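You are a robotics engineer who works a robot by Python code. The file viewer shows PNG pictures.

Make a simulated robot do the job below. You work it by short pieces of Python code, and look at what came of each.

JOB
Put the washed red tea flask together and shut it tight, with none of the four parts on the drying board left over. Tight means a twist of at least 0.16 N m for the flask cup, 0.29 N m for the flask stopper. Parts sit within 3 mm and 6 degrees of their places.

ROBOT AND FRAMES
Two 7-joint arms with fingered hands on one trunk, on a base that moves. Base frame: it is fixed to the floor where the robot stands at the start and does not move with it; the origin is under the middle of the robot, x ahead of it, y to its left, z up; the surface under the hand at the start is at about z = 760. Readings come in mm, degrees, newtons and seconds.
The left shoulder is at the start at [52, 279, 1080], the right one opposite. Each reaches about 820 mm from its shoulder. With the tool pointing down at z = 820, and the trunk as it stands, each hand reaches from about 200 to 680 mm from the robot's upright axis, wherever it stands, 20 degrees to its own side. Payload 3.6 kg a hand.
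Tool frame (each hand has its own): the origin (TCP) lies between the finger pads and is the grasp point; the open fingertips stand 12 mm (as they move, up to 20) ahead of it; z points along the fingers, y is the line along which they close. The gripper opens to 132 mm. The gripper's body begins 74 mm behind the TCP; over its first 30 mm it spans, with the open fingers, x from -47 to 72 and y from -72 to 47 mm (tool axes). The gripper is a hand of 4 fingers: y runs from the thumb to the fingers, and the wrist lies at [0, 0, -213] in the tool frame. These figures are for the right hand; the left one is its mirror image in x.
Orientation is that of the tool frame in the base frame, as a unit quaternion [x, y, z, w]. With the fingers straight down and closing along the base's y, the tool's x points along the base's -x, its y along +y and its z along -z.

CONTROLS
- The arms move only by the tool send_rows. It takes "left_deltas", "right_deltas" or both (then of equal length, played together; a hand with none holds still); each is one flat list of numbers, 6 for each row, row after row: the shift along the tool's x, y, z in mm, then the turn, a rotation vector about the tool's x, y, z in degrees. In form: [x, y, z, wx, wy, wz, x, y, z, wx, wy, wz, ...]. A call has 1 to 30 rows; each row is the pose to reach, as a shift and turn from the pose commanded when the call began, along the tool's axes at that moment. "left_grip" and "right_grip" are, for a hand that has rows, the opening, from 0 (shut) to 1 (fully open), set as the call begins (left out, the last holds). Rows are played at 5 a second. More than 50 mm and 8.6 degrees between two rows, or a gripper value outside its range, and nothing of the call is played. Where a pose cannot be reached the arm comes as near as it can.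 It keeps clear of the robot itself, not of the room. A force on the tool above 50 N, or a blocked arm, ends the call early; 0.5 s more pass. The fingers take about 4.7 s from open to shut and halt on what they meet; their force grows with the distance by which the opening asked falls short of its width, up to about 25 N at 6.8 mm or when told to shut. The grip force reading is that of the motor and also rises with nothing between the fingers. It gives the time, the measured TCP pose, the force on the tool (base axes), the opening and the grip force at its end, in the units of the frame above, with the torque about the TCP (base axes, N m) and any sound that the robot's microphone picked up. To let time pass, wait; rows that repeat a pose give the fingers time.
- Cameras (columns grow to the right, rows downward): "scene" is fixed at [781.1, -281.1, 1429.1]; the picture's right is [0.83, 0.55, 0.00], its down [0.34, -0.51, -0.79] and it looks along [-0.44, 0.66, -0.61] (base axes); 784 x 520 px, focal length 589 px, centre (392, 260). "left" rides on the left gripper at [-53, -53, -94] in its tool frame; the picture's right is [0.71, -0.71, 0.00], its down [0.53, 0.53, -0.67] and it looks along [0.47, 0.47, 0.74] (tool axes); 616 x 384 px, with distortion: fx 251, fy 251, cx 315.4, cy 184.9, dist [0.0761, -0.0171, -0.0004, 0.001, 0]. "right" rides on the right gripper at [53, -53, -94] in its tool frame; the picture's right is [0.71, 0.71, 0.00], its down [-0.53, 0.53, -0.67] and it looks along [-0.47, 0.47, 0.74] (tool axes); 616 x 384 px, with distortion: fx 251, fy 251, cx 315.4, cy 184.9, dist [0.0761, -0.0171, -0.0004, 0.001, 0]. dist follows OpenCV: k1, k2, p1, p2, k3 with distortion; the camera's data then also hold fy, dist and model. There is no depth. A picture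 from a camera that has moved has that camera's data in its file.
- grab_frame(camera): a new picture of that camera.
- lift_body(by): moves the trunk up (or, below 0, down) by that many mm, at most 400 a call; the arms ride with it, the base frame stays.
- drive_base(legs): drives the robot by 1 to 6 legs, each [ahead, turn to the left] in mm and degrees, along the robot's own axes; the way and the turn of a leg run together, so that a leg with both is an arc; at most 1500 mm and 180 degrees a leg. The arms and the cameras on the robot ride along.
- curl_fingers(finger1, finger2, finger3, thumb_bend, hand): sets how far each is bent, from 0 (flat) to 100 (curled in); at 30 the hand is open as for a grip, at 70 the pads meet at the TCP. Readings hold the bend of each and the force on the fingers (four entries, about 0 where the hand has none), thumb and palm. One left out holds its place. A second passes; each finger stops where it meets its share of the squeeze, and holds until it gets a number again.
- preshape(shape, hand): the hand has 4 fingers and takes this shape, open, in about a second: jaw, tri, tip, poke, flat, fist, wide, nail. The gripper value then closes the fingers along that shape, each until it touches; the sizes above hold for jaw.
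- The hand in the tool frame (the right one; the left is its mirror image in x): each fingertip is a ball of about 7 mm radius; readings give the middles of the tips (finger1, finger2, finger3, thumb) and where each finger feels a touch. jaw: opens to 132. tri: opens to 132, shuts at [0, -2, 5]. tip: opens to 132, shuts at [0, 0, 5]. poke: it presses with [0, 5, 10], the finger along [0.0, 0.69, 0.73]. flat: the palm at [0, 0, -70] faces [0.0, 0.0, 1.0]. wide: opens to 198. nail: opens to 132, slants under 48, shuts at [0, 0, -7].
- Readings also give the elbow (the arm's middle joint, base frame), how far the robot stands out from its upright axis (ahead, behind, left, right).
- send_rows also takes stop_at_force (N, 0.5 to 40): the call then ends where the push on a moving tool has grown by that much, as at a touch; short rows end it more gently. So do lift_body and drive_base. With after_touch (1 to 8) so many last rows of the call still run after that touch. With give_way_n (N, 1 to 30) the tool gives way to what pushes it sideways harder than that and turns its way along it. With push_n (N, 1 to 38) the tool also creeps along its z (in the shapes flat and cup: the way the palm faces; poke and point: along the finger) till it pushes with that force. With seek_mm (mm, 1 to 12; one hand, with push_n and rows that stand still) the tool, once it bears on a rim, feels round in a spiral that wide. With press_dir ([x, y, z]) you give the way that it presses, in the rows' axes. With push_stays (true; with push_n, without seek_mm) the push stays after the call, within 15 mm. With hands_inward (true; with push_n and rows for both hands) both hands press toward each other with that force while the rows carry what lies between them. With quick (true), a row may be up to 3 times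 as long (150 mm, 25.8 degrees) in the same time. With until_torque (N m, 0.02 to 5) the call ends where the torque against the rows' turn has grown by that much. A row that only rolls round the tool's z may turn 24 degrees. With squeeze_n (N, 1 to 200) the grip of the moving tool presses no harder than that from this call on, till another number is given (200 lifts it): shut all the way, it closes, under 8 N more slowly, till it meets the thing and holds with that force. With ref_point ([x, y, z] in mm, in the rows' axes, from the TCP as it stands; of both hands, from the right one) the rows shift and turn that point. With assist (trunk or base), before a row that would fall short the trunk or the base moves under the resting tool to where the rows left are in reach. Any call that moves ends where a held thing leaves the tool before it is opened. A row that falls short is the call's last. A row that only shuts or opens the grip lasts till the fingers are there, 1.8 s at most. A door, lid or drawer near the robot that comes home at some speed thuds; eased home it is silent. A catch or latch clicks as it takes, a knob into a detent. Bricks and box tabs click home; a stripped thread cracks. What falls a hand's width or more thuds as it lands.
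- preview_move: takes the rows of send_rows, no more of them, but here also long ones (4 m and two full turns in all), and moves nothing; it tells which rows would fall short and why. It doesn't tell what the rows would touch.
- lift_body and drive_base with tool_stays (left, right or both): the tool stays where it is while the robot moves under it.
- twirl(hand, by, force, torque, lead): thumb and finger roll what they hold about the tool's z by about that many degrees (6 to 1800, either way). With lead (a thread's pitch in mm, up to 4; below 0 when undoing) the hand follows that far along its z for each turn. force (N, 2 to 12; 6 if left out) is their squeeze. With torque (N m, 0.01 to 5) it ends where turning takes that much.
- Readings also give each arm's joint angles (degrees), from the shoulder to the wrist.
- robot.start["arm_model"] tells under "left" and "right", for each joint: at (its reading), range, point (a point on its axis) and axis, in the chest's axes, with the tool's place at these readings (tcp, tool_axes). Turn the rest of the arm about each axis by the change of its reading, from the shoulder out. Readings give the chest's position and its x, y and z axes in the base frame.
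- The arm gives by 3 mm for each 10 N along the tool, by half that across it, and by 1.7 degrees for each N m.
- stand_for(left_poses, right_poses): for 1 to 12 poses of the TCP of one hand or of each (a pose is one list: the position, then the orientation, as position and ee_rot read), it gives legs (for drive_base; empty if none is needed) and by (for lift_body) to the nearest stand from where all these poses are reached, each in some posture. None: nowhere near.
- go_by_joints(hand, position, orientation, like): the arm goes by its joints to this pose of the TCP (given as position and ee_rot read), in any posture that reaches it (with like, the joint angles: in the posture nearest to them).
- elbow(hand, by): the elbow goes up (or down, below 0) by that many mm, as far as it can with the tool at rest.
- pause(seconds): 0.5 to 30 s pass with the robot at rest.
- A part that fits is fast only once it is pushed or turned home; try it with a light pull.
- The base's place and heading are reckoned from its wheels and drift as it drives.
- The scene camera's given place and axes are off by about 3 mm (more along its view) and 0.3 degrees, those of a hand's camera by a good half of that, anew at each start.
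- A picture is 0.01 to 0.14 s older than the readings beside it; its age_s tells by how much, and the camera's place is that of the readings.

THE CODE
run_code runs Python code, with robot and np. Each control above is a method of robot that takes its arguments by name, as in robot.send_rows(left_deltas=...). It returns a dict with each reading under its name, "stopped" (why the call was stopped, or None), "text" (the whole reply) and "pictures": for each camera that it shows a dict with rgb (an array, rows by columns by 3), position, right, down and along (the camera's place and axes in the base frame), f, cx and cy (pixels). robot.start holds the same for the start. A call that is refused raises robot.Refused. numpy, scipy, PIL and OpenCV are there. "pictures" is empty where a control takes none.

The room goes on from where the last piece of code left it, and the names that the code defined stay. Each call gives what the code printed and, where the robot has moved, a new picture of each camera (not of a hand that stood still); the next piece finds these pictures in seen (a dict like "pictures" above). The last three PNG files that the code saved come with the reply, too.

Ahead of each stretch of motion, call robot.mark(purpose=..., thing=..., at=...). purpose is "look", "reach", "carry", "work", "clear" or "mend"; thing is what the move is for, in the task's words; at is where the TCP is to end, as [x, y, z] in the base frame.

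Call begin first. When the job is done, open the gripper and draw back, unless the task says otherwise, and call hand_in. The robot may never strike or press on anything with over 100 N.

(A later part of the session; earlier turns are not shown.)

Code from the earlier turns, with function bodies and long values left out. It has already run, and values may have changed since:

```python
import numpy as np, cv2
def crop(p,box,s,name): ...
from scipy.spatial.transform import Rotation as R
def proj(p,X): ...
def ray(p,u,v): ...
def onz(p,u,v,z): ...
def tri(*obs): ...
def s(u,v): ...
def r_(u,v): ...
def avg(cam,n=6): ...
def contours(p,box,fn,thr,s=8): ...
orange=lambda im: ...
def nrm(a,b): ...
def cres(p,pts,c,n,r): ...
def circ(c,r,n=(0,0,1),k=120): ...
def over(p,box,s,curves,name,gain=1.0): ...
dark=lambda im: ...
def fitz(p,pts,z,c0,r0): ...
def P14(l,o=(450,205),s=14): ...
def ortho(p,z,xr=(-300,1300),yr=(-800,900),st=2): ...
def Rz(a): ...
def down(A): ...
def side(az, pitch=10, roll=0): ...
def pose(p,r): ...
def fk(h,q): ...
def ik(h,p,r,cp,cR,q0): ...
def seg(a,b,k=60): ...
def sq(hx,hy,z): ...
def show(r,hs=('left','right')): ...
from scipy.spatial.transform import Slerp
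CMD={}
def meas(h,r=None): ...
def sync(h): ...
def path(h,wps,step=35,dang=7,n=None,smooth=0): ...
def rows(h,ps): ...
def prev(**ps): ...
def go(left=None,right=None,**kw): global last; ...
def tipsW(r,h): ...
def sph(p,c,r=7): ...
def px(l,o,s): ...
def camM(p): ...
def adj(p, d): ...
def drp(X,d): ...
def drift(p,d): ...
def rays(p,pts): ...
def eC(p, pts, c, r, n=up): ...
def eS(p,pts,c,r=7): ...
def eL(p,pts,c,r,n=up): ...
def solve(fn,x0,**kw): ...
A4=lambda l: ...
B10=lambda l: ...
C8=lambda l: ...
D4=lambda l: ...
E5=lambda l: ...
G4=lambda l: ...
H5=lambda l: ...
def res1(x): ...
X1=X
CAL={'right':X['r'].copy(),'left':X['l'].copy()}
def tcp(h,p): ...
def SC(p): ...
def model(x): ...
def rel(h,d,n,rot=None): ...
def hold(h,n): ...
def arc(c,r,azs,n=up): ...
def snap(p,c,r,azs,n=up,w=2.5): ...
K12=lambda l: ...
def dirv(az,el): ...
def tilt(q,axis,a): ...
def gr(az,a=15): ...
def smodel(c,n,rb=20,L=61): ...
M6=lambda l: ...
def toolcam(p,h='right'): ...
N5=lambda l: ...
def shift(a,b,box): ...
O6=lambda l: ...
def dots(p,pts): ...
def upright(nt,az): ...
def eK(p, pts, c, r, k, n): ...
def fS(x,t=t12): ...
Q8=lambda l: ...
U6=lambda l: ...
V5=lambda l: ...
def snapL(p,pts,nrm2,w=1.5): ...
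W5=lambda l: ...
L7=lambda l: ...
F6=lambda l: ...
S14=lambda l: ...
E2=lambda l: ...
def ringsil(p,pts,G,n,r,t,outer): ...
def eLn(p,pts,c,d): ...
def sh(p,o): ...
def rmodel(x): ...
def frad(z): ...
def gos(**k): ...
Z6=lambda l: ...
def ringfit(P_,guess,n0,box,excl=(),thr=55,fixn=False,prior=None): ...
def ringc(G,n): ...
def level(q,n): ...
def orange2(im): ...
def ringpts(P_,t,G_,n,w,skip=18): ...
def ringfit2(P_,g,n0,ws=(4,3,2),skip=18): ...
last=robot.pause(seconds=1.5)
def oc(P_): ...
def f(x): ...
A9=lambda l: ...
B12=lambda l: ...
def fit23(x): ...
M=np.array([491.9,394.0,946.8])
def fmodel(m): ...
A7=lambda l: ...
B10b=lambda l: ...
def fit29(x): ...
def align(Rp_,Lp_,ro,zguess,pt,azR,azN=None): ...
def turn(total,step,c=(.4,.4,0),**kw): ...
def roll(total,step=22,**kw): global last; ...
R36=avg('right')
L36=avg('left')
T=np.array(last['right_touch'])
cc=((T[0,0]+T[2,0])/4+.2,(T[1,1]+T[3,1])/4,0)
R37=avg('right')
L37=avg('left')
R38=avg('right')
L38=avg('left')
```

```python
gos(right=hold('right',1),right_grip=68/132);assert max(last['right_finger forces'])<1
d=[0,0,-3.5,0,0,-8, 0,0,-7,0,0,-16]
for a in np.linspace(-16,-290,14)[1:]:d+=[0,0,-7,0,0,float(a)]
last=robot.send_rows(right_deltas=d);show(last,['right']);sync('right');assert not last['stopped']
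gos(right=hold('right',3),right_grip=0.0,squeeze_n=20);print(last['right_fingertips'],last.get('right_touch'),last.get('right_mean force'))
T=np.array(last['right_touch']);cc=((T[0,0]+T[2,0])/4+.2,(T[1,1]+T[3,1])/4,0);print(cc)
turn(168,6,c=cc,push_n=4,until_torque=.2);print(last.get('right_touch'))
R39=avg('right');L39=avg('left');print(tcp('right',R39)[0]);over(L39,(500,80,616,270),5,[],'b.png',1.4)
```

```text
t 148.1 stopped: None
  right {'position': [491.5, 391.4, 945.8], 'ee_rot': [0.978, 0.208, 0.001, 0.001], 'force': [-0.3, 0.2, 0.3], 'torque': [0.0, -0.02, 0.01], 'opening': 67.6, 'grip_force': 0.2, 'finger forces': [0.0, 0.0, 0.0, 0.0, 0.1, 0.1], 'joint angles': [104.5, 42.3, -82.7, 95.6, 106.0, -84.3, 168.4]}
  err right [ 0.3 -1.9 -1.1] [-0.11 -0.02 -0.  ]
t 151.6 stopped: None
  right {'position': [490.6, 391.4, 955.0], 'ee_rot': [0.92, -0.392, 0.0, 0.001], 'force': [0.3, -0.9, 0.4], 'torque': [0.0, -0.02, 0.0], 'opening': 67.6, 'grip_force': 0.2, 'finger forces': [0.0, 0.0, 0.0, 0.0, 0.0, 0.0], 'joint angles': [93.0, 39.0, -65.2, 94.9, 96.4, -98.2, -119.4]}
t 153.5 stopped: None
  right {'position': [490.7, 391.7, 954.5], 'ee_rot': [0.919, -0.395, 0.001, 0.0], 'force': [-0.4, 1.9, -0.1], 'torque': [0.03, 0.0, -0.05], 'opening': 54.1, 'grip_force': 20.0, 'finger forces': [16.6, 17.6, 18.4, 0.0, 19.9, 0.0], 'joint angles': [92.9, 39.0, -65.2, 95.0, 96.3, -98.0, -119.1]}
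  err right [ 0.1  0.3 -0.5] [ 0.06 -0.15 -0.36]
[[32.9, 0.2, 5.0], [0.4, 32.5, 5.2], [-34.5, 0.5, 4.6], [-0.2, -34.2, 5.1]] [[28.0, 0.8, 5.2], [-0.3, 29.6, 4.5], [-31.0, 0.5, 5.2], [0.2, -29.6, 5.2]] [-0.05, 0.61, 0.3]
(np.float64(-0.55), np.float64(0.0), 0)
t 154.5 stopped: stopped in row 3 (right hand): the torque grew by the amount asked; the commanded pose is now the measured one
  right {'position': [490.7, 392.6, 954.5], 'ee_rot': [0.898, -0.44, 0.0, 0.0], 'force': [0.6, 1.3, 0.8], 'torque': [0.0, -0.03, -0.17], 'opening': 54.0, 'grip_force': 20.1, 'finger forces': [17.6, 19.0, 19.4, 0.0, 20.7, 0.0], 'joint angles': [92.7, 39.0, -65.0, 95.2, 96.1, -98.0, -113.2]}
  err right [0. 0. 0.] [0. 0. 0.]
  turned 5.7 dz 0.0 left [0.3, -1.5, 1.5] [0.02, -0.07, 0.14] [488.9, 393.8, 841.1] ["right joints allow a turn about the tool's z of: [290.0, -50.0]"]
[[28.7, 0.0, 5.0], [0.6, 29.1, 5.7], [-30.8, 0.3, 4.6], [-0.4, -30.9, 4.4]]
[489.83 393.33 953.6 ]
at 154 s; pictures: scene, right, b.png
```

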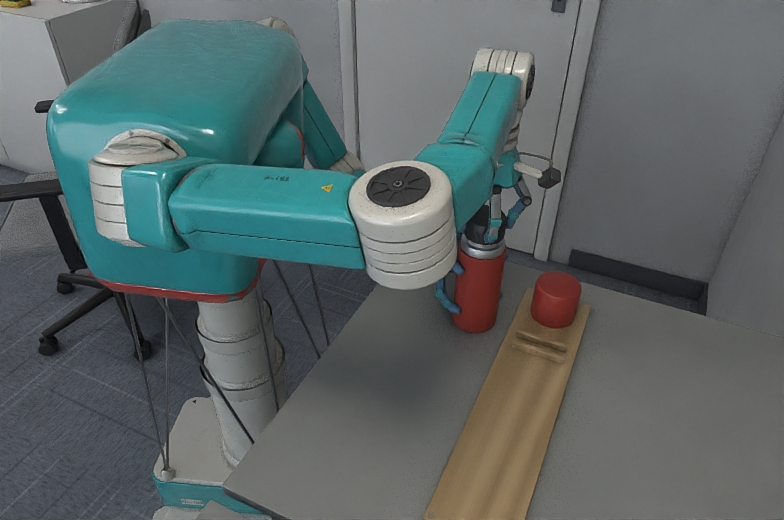

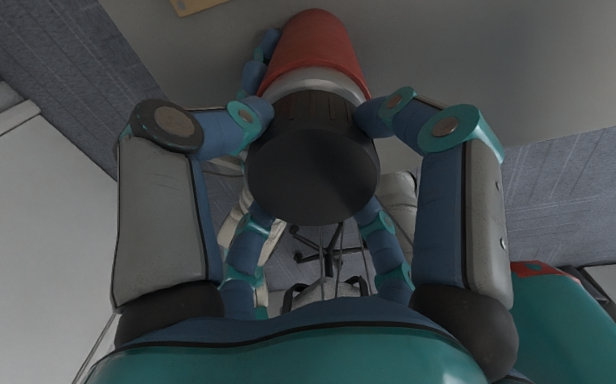

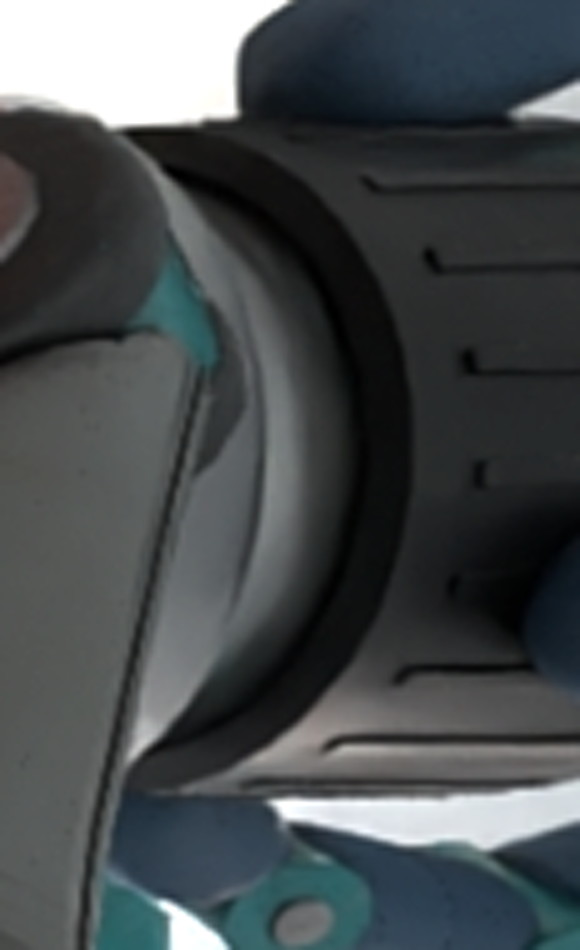

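```python
def tighten(goal,first,c=(0,0,0),nmax=8):
    st=first;hist=[(0,(last['right_torque'][2]-last['left_torque'][2])/2)]
    for i in range(nmax):
        turn(st,st/max(1,round(st/1.5)),c=c)
        tq=(last['right_torque'][2]-last['left_torque'][2])/2;hist.append((hist[-1][0]+st,round(tq,3)))
        if last['stopped'] or last.get('heard') or tq>=goal:break
        k=max((hist[-1][1]-hist[-2][1])/st,.02);st=float(np.clip((goal+.03-tq)/k,1,4))
    print(hist)
tighten(.38,5,c=(-1,-.5,0))
R40=avg('right');L40=avg('left');over(L40,(500,80,616,270),5,[],'b.png',1.4)
```

```text
t 155.6 stopped: None
  right {'position': [490.8, 392.9, 954.5], 'ee_rot': [0.883, -0.47, 0.0, -0.001], 'force': [-0.5, 0.2, 1.0], 'torque': [0.01, 0.0, 0.35], 'opening': 54.0, 'grip_force': 19.8, 'finger forces': [17.9, 18.5, 19.3, 0.1, 19.6, 0.0], 'joint angles': [92.8, 39.0, -65.1, 95.1, 96.1, -98.0, -109.4]}
  err right [0.2  0.31 0.  ] [ 0.1  -0.05  1.16]
  turned 3.8 dz 0.0 left [0.2, 0.2, 1.5] [-0.03, -0.06, -0.34] [489.0, 394.1, 841.1] ["right joints allow a turn about the tool's z of: [280.0, -60.0]"]
t 156.3 stopped: None
  right {'position': [490.6, 392.9, 954.4], 'ee_rot': [0.878, -0.478, 0.0, -0.002], 'force': [0.2, 0.3, 2.6], 'torque': [-0.03, 0.0, 0.24], 'opening': 54.0, 'grip_force': 20.5, 'finger forces': [18.4, 18.5, 19.5, 0.0, 19.7, 0.0], 'joint angles': [92.7, 39.0, -65.1, 95.2, 96.0, -97.9, -108.2]}
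  err right [ 0.02  0.32 -0.1 ] [ 0.2  -0.11  1.08]
  turned 1.1 dz -0.1 left [0.4, 0.0, 0.3] [-0.02, -0.09, -0.26] [488.9, 394.0, 841.1] ["right joints allow a turn about the tool's z of: [280.0, -60.0]"]
t 158.1 stopped: None
  right {'position': [490.5, 392.7, 954.3], 'ee_rot': [0.861, -0.508, 0.001, -0.002], 'force': [-0.2, 1.6, 2.9], 'torque': [-0.01, -0.04, 0.33], 'opening': 54.0, 'grip_force': 20.4, 'finger forces': [18.3, 18.3, 19.5, 0.0, 19.8, 0.1], 'joint angles': [92.7, 39.1, -65.1, 95.3, 96.0, -97.9, -104.2]}
  err right [-0.01  0.12 -0.2 ] [ 0.14 -0.22  1.13]
  turned 4.0 dz -0.1 left [0.9, 0.3, 0.7] [0.0, -0.1, -0.36] [488.9, 393.9, 841.1] ["right joints allow a turn about the tool's z of: [280.0, -60.0]"]
t 159.0 stopped: None
  right {'position': [490.2, 392.7, 954.3], 'ee_rot': [0.85, -0.526, 0.0, -0.002], 'force': [0.3, 0.6, 3.9], 'torque': [0.04, -0.02, 0.43], 'opening': 54.0, 'grip_force': 19.9, 'finger forces': [18.5, 18.2, 19.5, 0.0, 19.9, 0.0], 'joint angles': [92.8, 39.1, -65.1, 95.4, 96.0, -97.8, -101.5]}
  err right [-0.25  0.12 -0.2 ] [ 0.19 -0.12  1.44]
  turned 2.4 dz 0.0 left [0.6, -0.1, 1.1] [0.01, -0.1, -0.4] [488.8, 393.9, 841.1] ["right joints allow a turn about the tool's z of: [310.0, -70.0]"]
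[(0, -0.15500000000000003), (5, 0.345), (6.0, 0.25), (10.0, 0.345), (12.736842105263161, 0.415)]
at 159 s; pictures: scene, right, b.png
```

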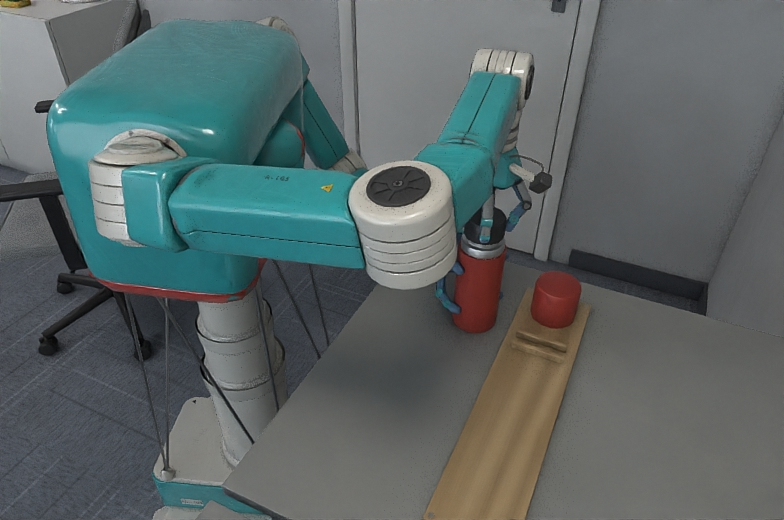

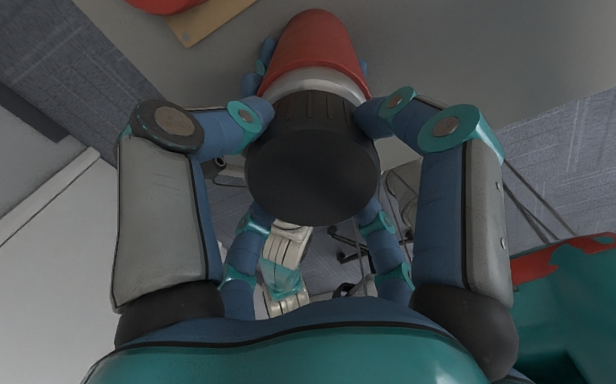

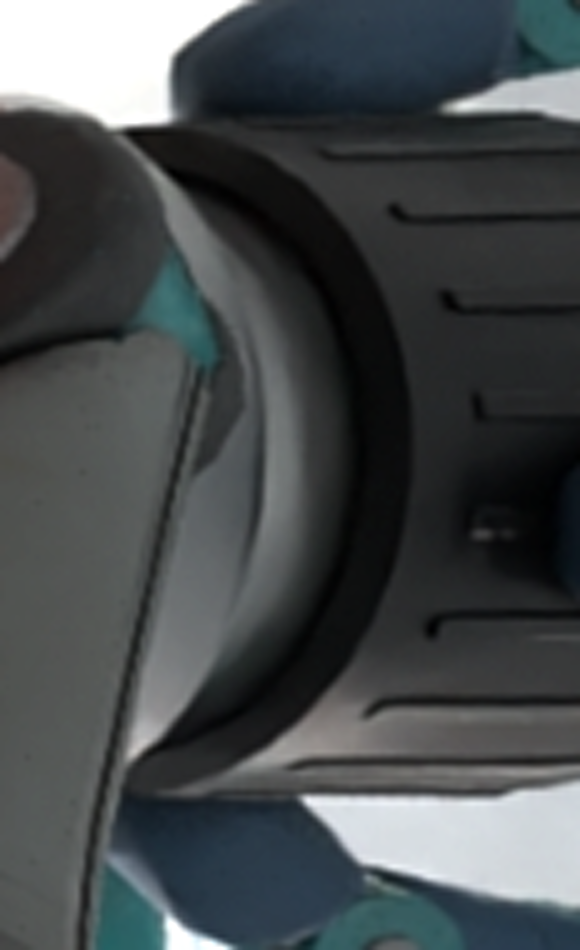

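```python
for i in range(2):
    last=robot.pause(seconds=.6);print(last['right_torque'],last['left_torque'],last['right_mean force'],last.get('heard'))
```

```text
[-0.02, -0.04, 0.49] [-0.01, -0.11, -0.41] [0.23, -0.12, 2.98] None
[-0.03, -0.04, 0.48] [0.0, -0.1, -0.41] [0.3, 0.59, 2.85] None
at 160 s; pictures: scene
```

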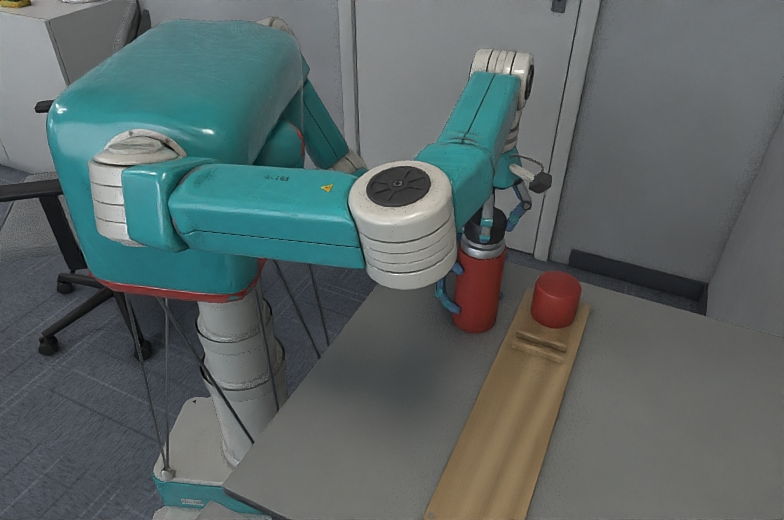

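```python
robot.mark(purpose='clear',thing='flask stopper',at=[490.5,393.5,995])
gos(right=hold('right',1),right_grip=72/132);assert max(last['right_finger forces'])<1
L41=avg('left');R41=avg('right')
CMD['right']=((tcp('right',R41)[0]+meas('right')[0])/2,meas('right')[1])
p0,q0=CMD['right'];Rc=down(362);sl=Slerp([0,1],R.concatenate([q0,Rc]));Cc=X1['C'].copy()
pr=path('right',[(p0+[0,0,32],q0),(p0+[12,8,48],sl(.15)),((560,444,1000),sl(.6)),((590,466,965),sl(.9)),((*Cc,915),Rc),((*Cc,866),Rc)],step=20,smooth=1)
T=np.array(last['right_fingertips'])*[1.25,1.25,1]
for p,q in pr:
    w=p+q.apply(T);print(p.round(),(np.linalg.norm(w[:,:2]-M[:2],axis=1)-43).round())
r=prev(right=pr);assert r['text'].startswith('every row is in reach')
prev(right=pr+[(np.r_[Cc,818],Rc)])
robot.mark(purpose='reach',thing='flask cup',at=[float(Cc[0]),float(Cc[1]),818])
gos(right=pr,right_grip=96/132);print(last['right_fingertips'])
R42=avg('right');S42=avg('scene');L42=avg('left');r42=adj(R42,CAL['right']);print(tcp('right',R42)[0])
over(r42,(225,20,410,210),6,[circ((*Cc,831),34),circ((*Cc,769.6),35.3)],'a.png',1.5);over(L42,(500,80,616,270),5,[],'b.png',1.4)
```

```text
t 161.7 stopped: None
  right {'position': [489.3, 391.7, 951.2], 'ee_rot': [0.846, -0.533, 0.001, -0.002], 'force': [-0.2, -0.5, -0.8], 'torque': [-0.01, -0.04, -0.01], 'opening': 71.8, 'grip_force': 0.0, 'finger forces': [0.0, 0.1, 0.0, 0.0, 0.0, 0.1], 'joint angles': [92.7, 39.1, -65.2, 95.5, 96.0, -97.7, -100.6]}
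  err right [-1.15 -0.88 -3.3 ] [ 0.13 -0.22  0.52]
[491. 394. 971.] [ 8. 12. 12.  9.]
[496. 397. 987.] [ 7.  6. 13. 16.]
[507. 405. 997.] [ 9. -8. 17. 29.]
[ 522.  416. 1000.] [ 18. -26.  26.  48.]
[ 538.  428. 1000.] [ 32. -40.  37.  68.]
[553. 439. 998.] [ 49. -21.  50.  87.]
[567. 449. 990.] [ 65.  -4.  62. 103.]
[579. 458. 978.] [ 80.  11.  72. 118.]
[588. 464. 963.] [ 93.  23.  80. 129.]
[592. 467. 945.] [ 98.  28.  84. 134.]
[593. 468. 925.] [100.  30.  85. 136.]
[594. 469. 905.] [102.  31.  85. 137.]
[594. 469. 886.] [102.  32.  85. 137.]
[594. 469. 866.] [102.  32.  85. 137.]
every row is in reach
right fingertips at the last pose, as now bent (base frame): [[626.0, 440.0, 862.0], [566.0, 437.0, 862.0], [564.0, 498.0, 862.0], [625.0, 500.0, 862.0]]
every row is in reach
right fingertips at the last pose, as now bent (base frame): [[626.0, 439.0, 814.0], [566.0, 437.0, 814.0], [564.0, 498.0, 814.0], [625.0, 500.0, 814.0]]
t 165.0 stopped: None
  right {'position': [593.4, 467.1, 867.3], 'ee_rot': [0.93, -0.368, -0.003, 0.002], 'force': [0.2, -0.2, -0.1], 'torque': [0.01, -0.03, 0.0], 'opening': 93.9, 'grip_force': 0.1, 'finger forces': [0.0, 0.0, 0.0, 0.0, 0.1, 0.0], 'joint angles': [90.5, 20.6, -70.3, 51.1, 87.1, -90.7, -150.1]}
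  err right [-0.93 -2.08  1.3 ] [-0.09  0.4  -0.18]
[[53.7, 0.2, 4.9], [0.0, 54.0, 4.6], [-54.8, 0.4, 6.4], [-0.4, -54.9, 5.2]]
[593.39 468.71 866.03]
at 165 s; pictures: scene, right, a.png, b.png
```

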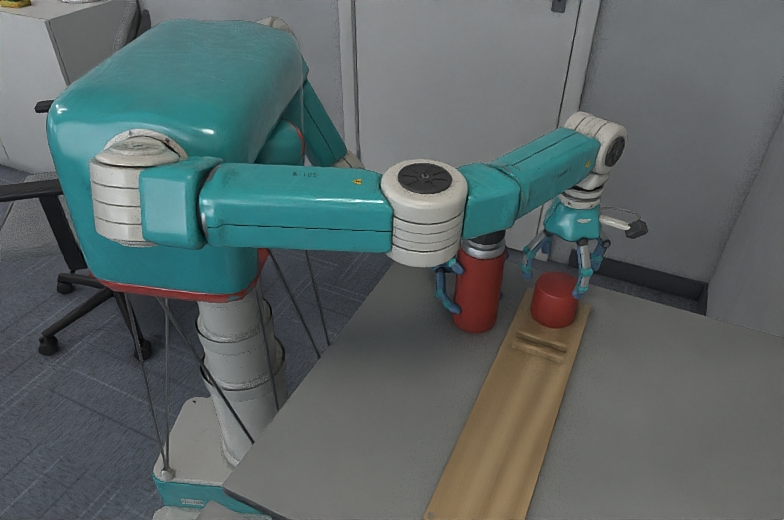

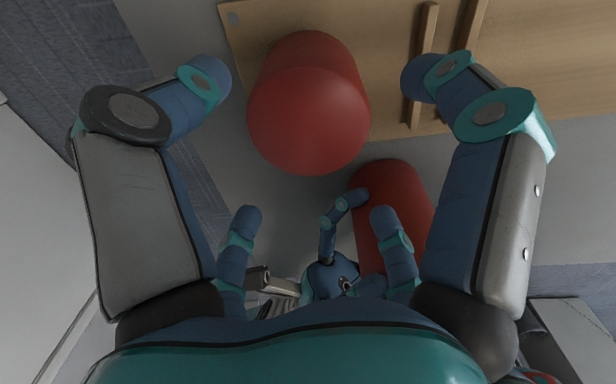

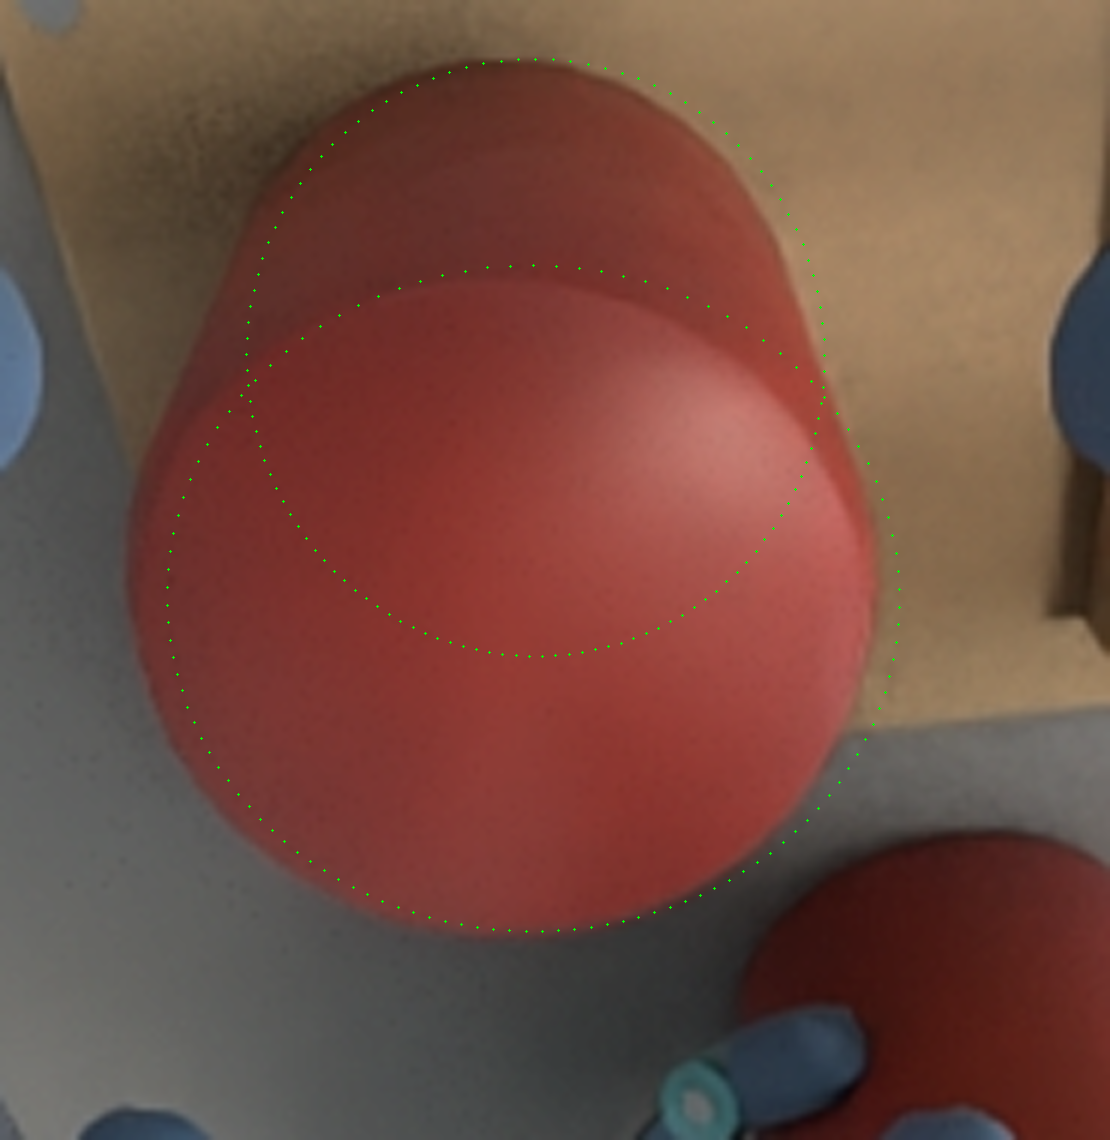

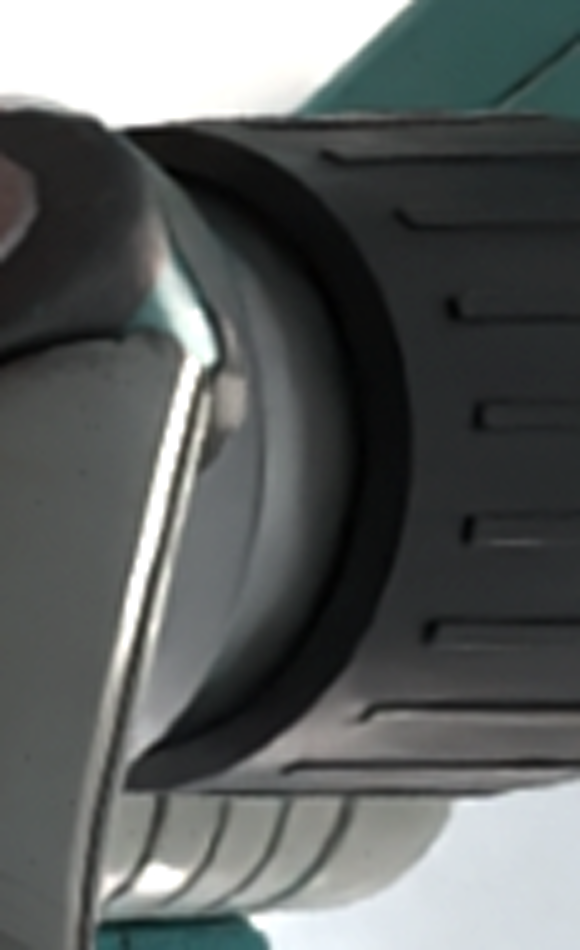

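```python
Cc=np.array([593.9,472.1]);CMD['right']=(tcp('right',R42)[0],CMD['right'][1])
pr=[(np.r_[Cc,z],Rc) for z in (857,846,835,826,820,817)]
gos(right=pr,right_grip=82/132)
gos(right=hold('right',3),right_grip=0.0,squeeze_n=16);print(last['right_fingertips'],last.get('right_touch'),last.get('right_mean force'))
R43=avg('right');S43=avg('scene');print(tcp('right',R43)[0])
t=toolcam(R43);over(t,(205,50,430,260),5,[circ((0,0,-14.5),33.5),circ((0,0,47.5),35.3)],'a.png',1.5)
```

```text
t 166.7 stopped: None
  right {'position': [597.1, 472.1, 818.3], 'ee_rot': [0.93, -0.369, -0.002, 0.002], 'force': [-0.3, -0.7, -0.2], 'torque': [0.0, 0.01, 0.0], 'opening': 81.4, 'grip_force': 0.0, 'finger forces': [0.1, 0.0, 0.1, 0.0, 0.0, 0.0], 'joint angles': [86.7, 17.3, -71.4, 46.8, 84.4, -86.5, -152.2]}
  err right [3.2 0.  1.3] [-0.13  0.3  -0.28]
t 168.6 stopped: None
  right {'position': [596.9, 472.1, 818.2], 'ee_rot': [0.93, -0.369, -0.002, 0.002], 'force': [0.0, -0.1, -0.2], 'torque': [0.0, -0.03, 0.0], 'opening': 64.8, 'grip_force': 15.9, 'finger forces': [13.6, 13.5, 13.5, 0.0, 14.4, 0.1], 'joint angles': [86.7, 17.3, -71.4, 46.8, 84.4, -86.5, -152.2]}
  err right [3.  0.  1.2] [-0.13  0.3  -0.28]
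[[39.2, 0.2, 5.4], [-0.1, 39.7, 5.5], [-39.6, -1.1, 5.1], [0.4, -39.3, 4.5]] [[35.8, 0.0, 5.8], [0.2, 36.1, 4.7], [-35.1, 0.2, 4.8], [-0.6, -35.3, 5.4]] [-0.05, 0.06, -0.06]
[595.16 474.21 818.17]
at 169 s; pictures: scene, right, a.png
```

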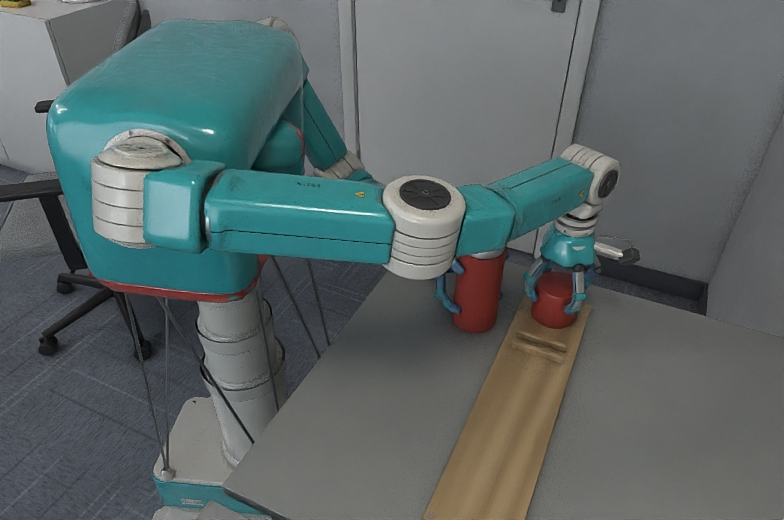

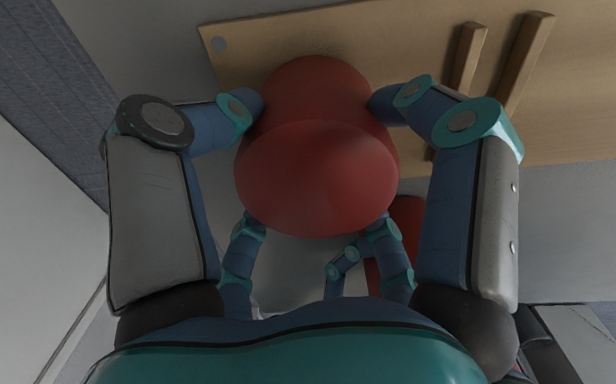

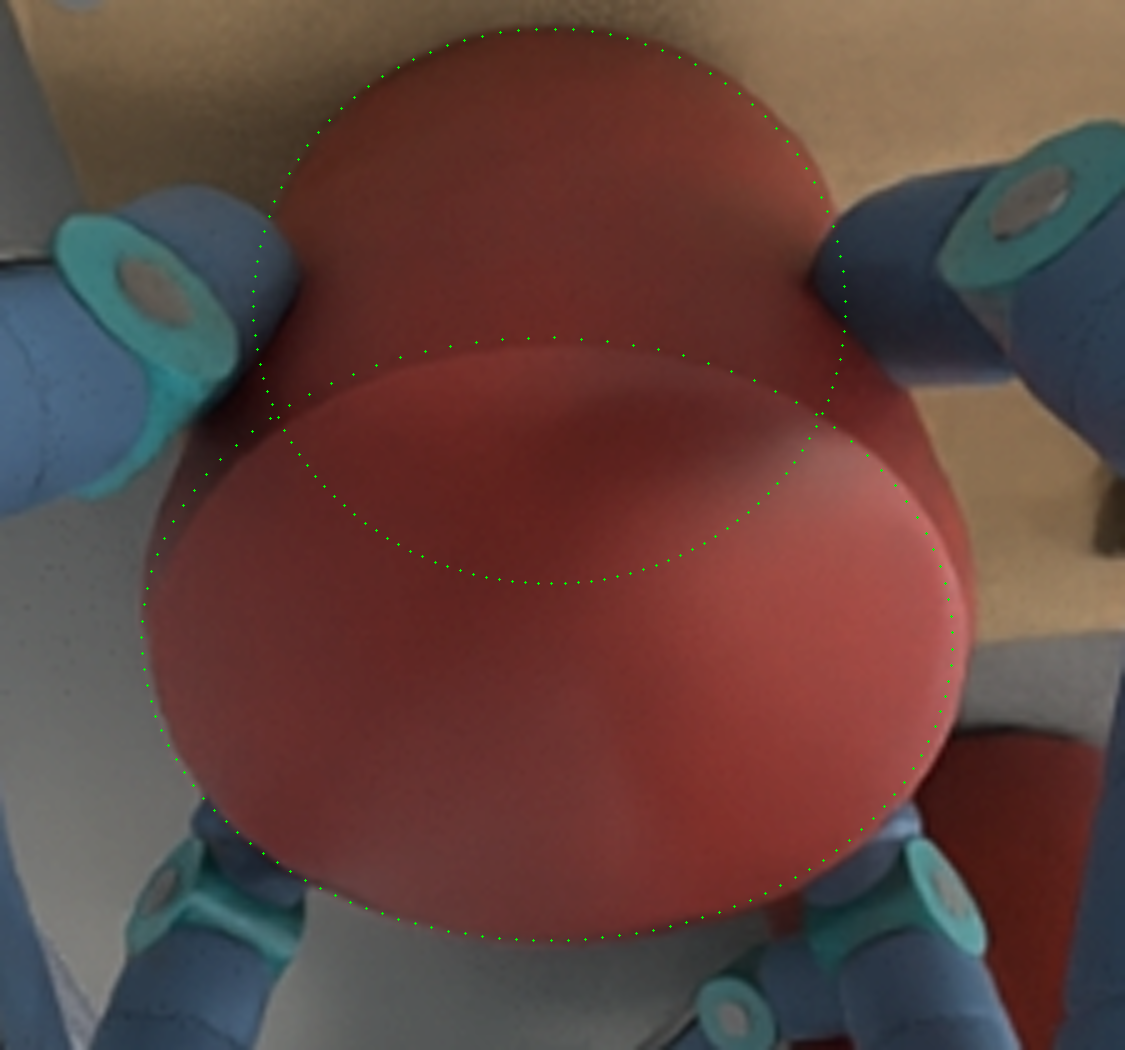

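```python
cT=np.array([.4,.5,48.3]);Rc2=down(383);M=np.array([490.2,393.7,946.8])
p0=(tcp('right',R43)[0]+meas('right')[0]+CMD['right'][0])/3;CMD['right']=(p0,Slerp([0,1],R.concatenate([CMD['right'][1],meas('right')[1]]))(.6))
pe=np.r_[M[:2],971]-Rc2.apply(cT);sl=Slerp([0,1],R.concatenate([Rc,Rc2]))
pr=[(p0+[0,0,5],Rc)];sv=CMD['right'];CMD['right']=pr[0]
pr+=path('right',[(p0+[0,0,70],Rc),((585,464,985),sl(.4)),((560,446,1035),sl(.7)),(pe+[20,15,22],Rc2),(pe+[0,0,8],Rc2)],step=22,smooth=2)+[(pe+[0,0,3],Rc2),(pe,Rc2)];CMD['right']=sv
print([(round(p[2]-48.3),round(np.linalg.norm(p[:2]-M[:2]))) for p,q in pr])
r=prev(right=pr);assert r['text'].startswith('every row is in reach')
robot.mark(purpose='carry',thing='flask cup',at=[float(v) for v in pe-[0,0,50]])
gos(right=pr);print(last['right_fingertips'],last.get('right_touch'));print([l for l in last['text'].split('\n') if 'allow' in l])
R44=avg('right');S44=avg('scene');L44=avg('left');r44=adj(R44,CAL['right']);a,q=tcp('right',R44);print(a)
over(r44,(235,0,400,130),7,fmodel(M)+[circ(a+q.apply(cT),35.4),circ((*M[:2],763),35.5)],'a.png',1.5);over(S44,(440,140,540,265),9,[],'c.png',1.4);over(L44,(500,70,616,270),6,[],'b.png',1.4)
```

```text
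[(774, 132), (795, 132), (816, 131), (837, 131), (858, 129), (878, 126), (899, 123), (919, 119), (939, 114), (957, 105), (973, 92), (983, 77), (989, 59), (989, 39), (986, 19), (979, 1), (974, 1), (971, 1)]
every row is in reach
right fingertips at the last pose, as now bent (base frame): [[527.0, 378.0, 1015.0], [475.0, 356.0, 1015.0], [454.0, 408.0, 1015.0], [505.0, 429.0, 1015.0]]
t 172.7 stopped: None
  right {'position': [490.2, 392.1, 1018.8], 'ee_rot': [0.981, -0.192, 0.0, 0.0], 'force': [-0.2, 0.0, -1.5], 'torque': [0.0, -0.02, -0.03], 'opening': 64.8, 'grip_force': 16.3, 'finger forces': [13.6, 13.4, 13.5, 0.0, 14.4, 0.0], 'joint angles': [100.9, 40.3, -64.7, 91.1, 103.4, -101.4, -144.7]}
  err right [ 0.18 -2.21 -0.5 ] [-0.   -0.   -0.15]
[[39.2, 0.2, 5.4], [-0.1, 39.7, 5.5], [-39.6, -1.1, 5.1], [0.4, -39.3, 4.5]] [[35.6, -0.2, 4.6], [0.2, 36.8, 4.6], [-35.2, -0.2, 4.9], [0.2, -35.6, 5.1]]
["right joints allow a turn about the tool's z of: [350.0, -20.0]"]
[ 489.3   393.99 1018.38]
at 173 s; pictures: scene, right, a.png, c.png, b.png
```

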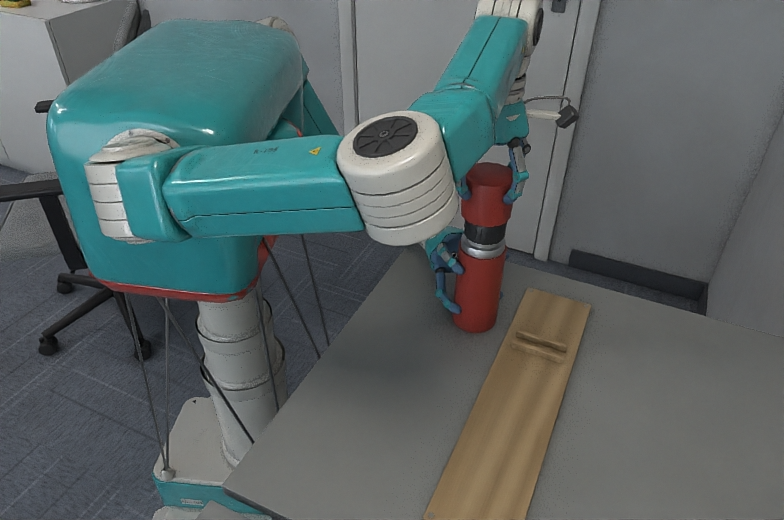

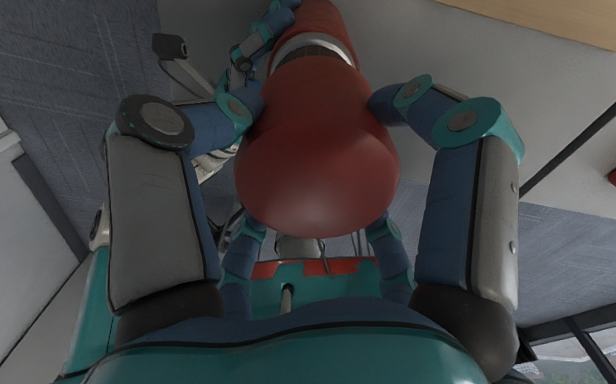

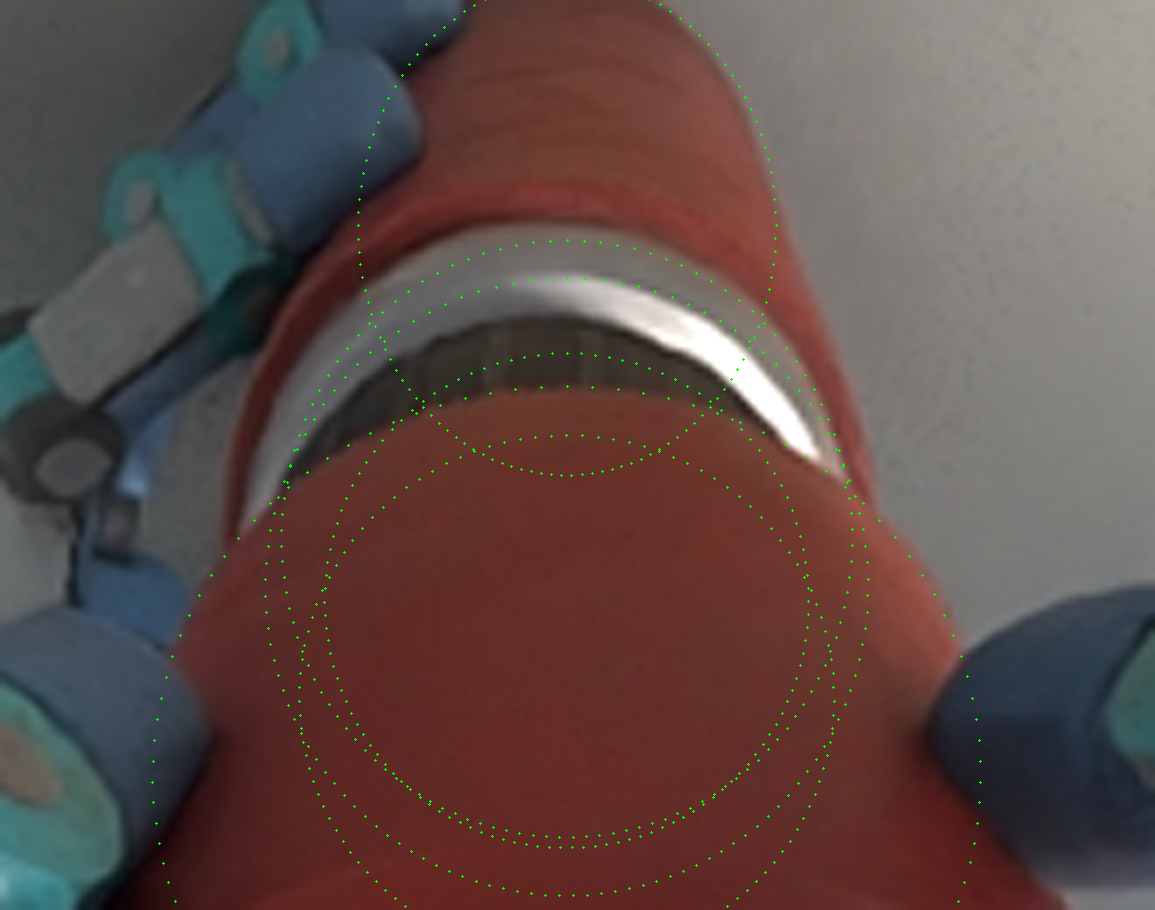

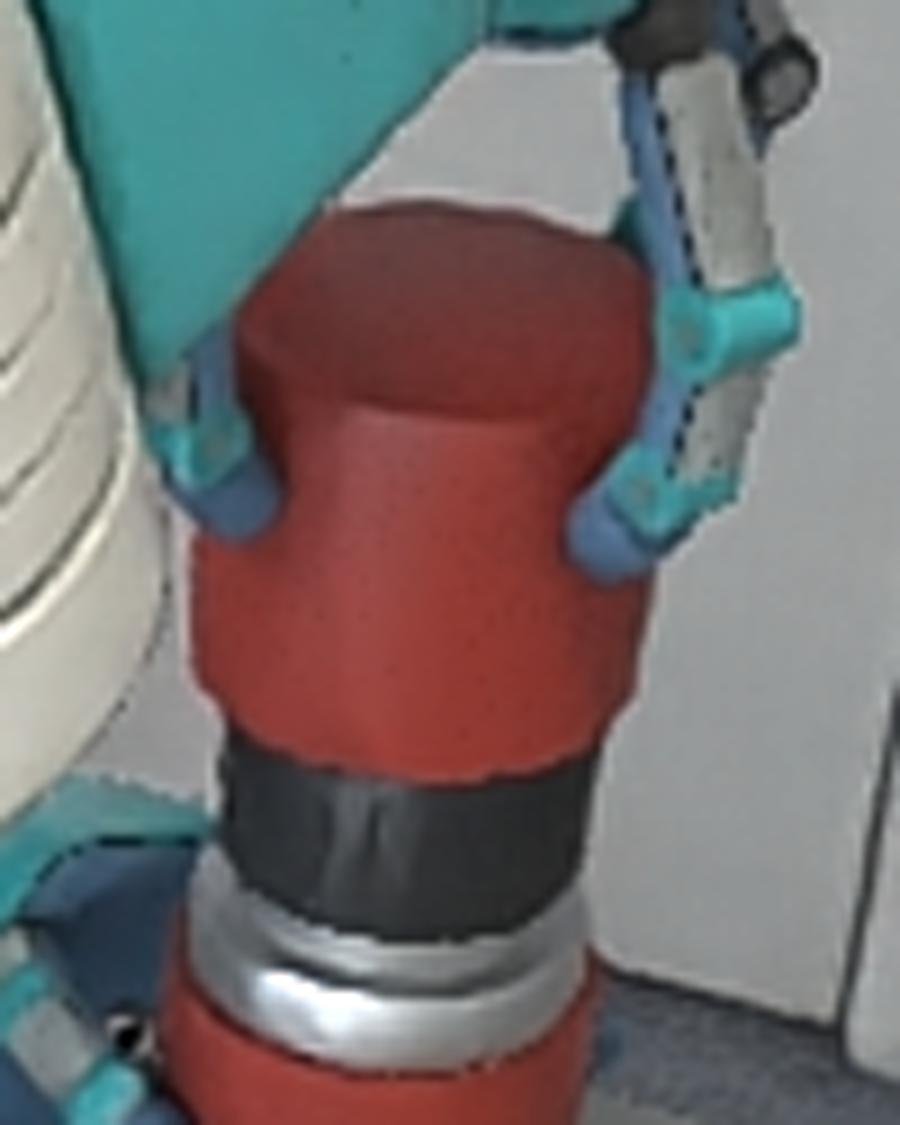

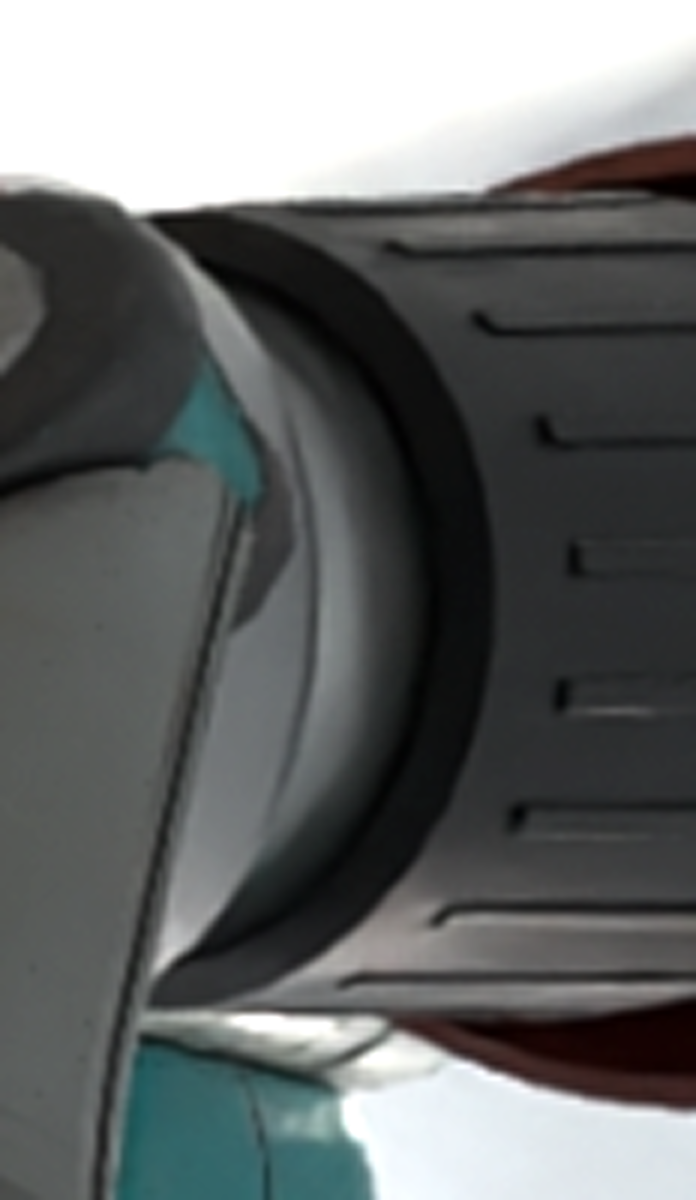

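```python
p0,q0=CMD['right'];d=np.array([.45,2.0,0])
zs=[1,2.5,4,5.5,7,8.5,10,12,15,19,23,27,31,35,38,40.5,42]
pr=[(p0+d*min(1,(i+1)/2)-[0,0,z],q0) for i,z in enumerate(zs)]
go(right=pr,stop_at_force=4);print(last['right_fingertips'],last.get('right_touch'),last['left_force'])
R45=avg('right');S45=avg('scene');L45=avg('left');r45=adj(R45,CAL['right']);a,q=tcp('right',R45);print(a)
g=a+q.apply(cT)
over(r45,(235,0,400,130),7,[circ((*g[:2],924.7),30.8),circ((*g[:2],910.4),35.4),circ(g,35.4)],'a.png',1.5);over(S45,(440,160,540,285),8,[],'c.png',1.4);over(L45,(460,70,616,280),5,[],'b.png',1.4)
```

```text
t 176.6 stopped: None
  right {'position': [490.3, 394.7, 978.6], 'ee_rot': [0.982, -0.189, -0.001, 0.001], 'force': [-0.1, 0.6, -0.6], 'torque': [0.02, 0.01, -0.04], 'opening': 64.8, 'grip_force': 15.9, 'finger forces': [13.7, 14.1, 13.9, 0.0, 14.3, 0.0], 'joint angles': [96.9, 39.4, -66.3, 93.1, 99.7, -98.2, -144.4]}
  err right [-0.17 -1.61  1.3 ] [-0.09  0.13  0.21]
[[39.2, 0.2, 5.4], [-0.1, 39.7, 5.5], [-39.6, -1.1, 5.1], [0.4, -39.3, 4.5]] [[35.3, -0.6, 4.6], [0.3, 36.1, 4.8], [-35.5, -0.3, 5.1], [0.1, -35.0, 4.9]] [0.8, -0.3, 1.9]
[489.99 397.34 978.51]
at 177 s; pictures: scene, right, a.png, c.png, b.png
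```

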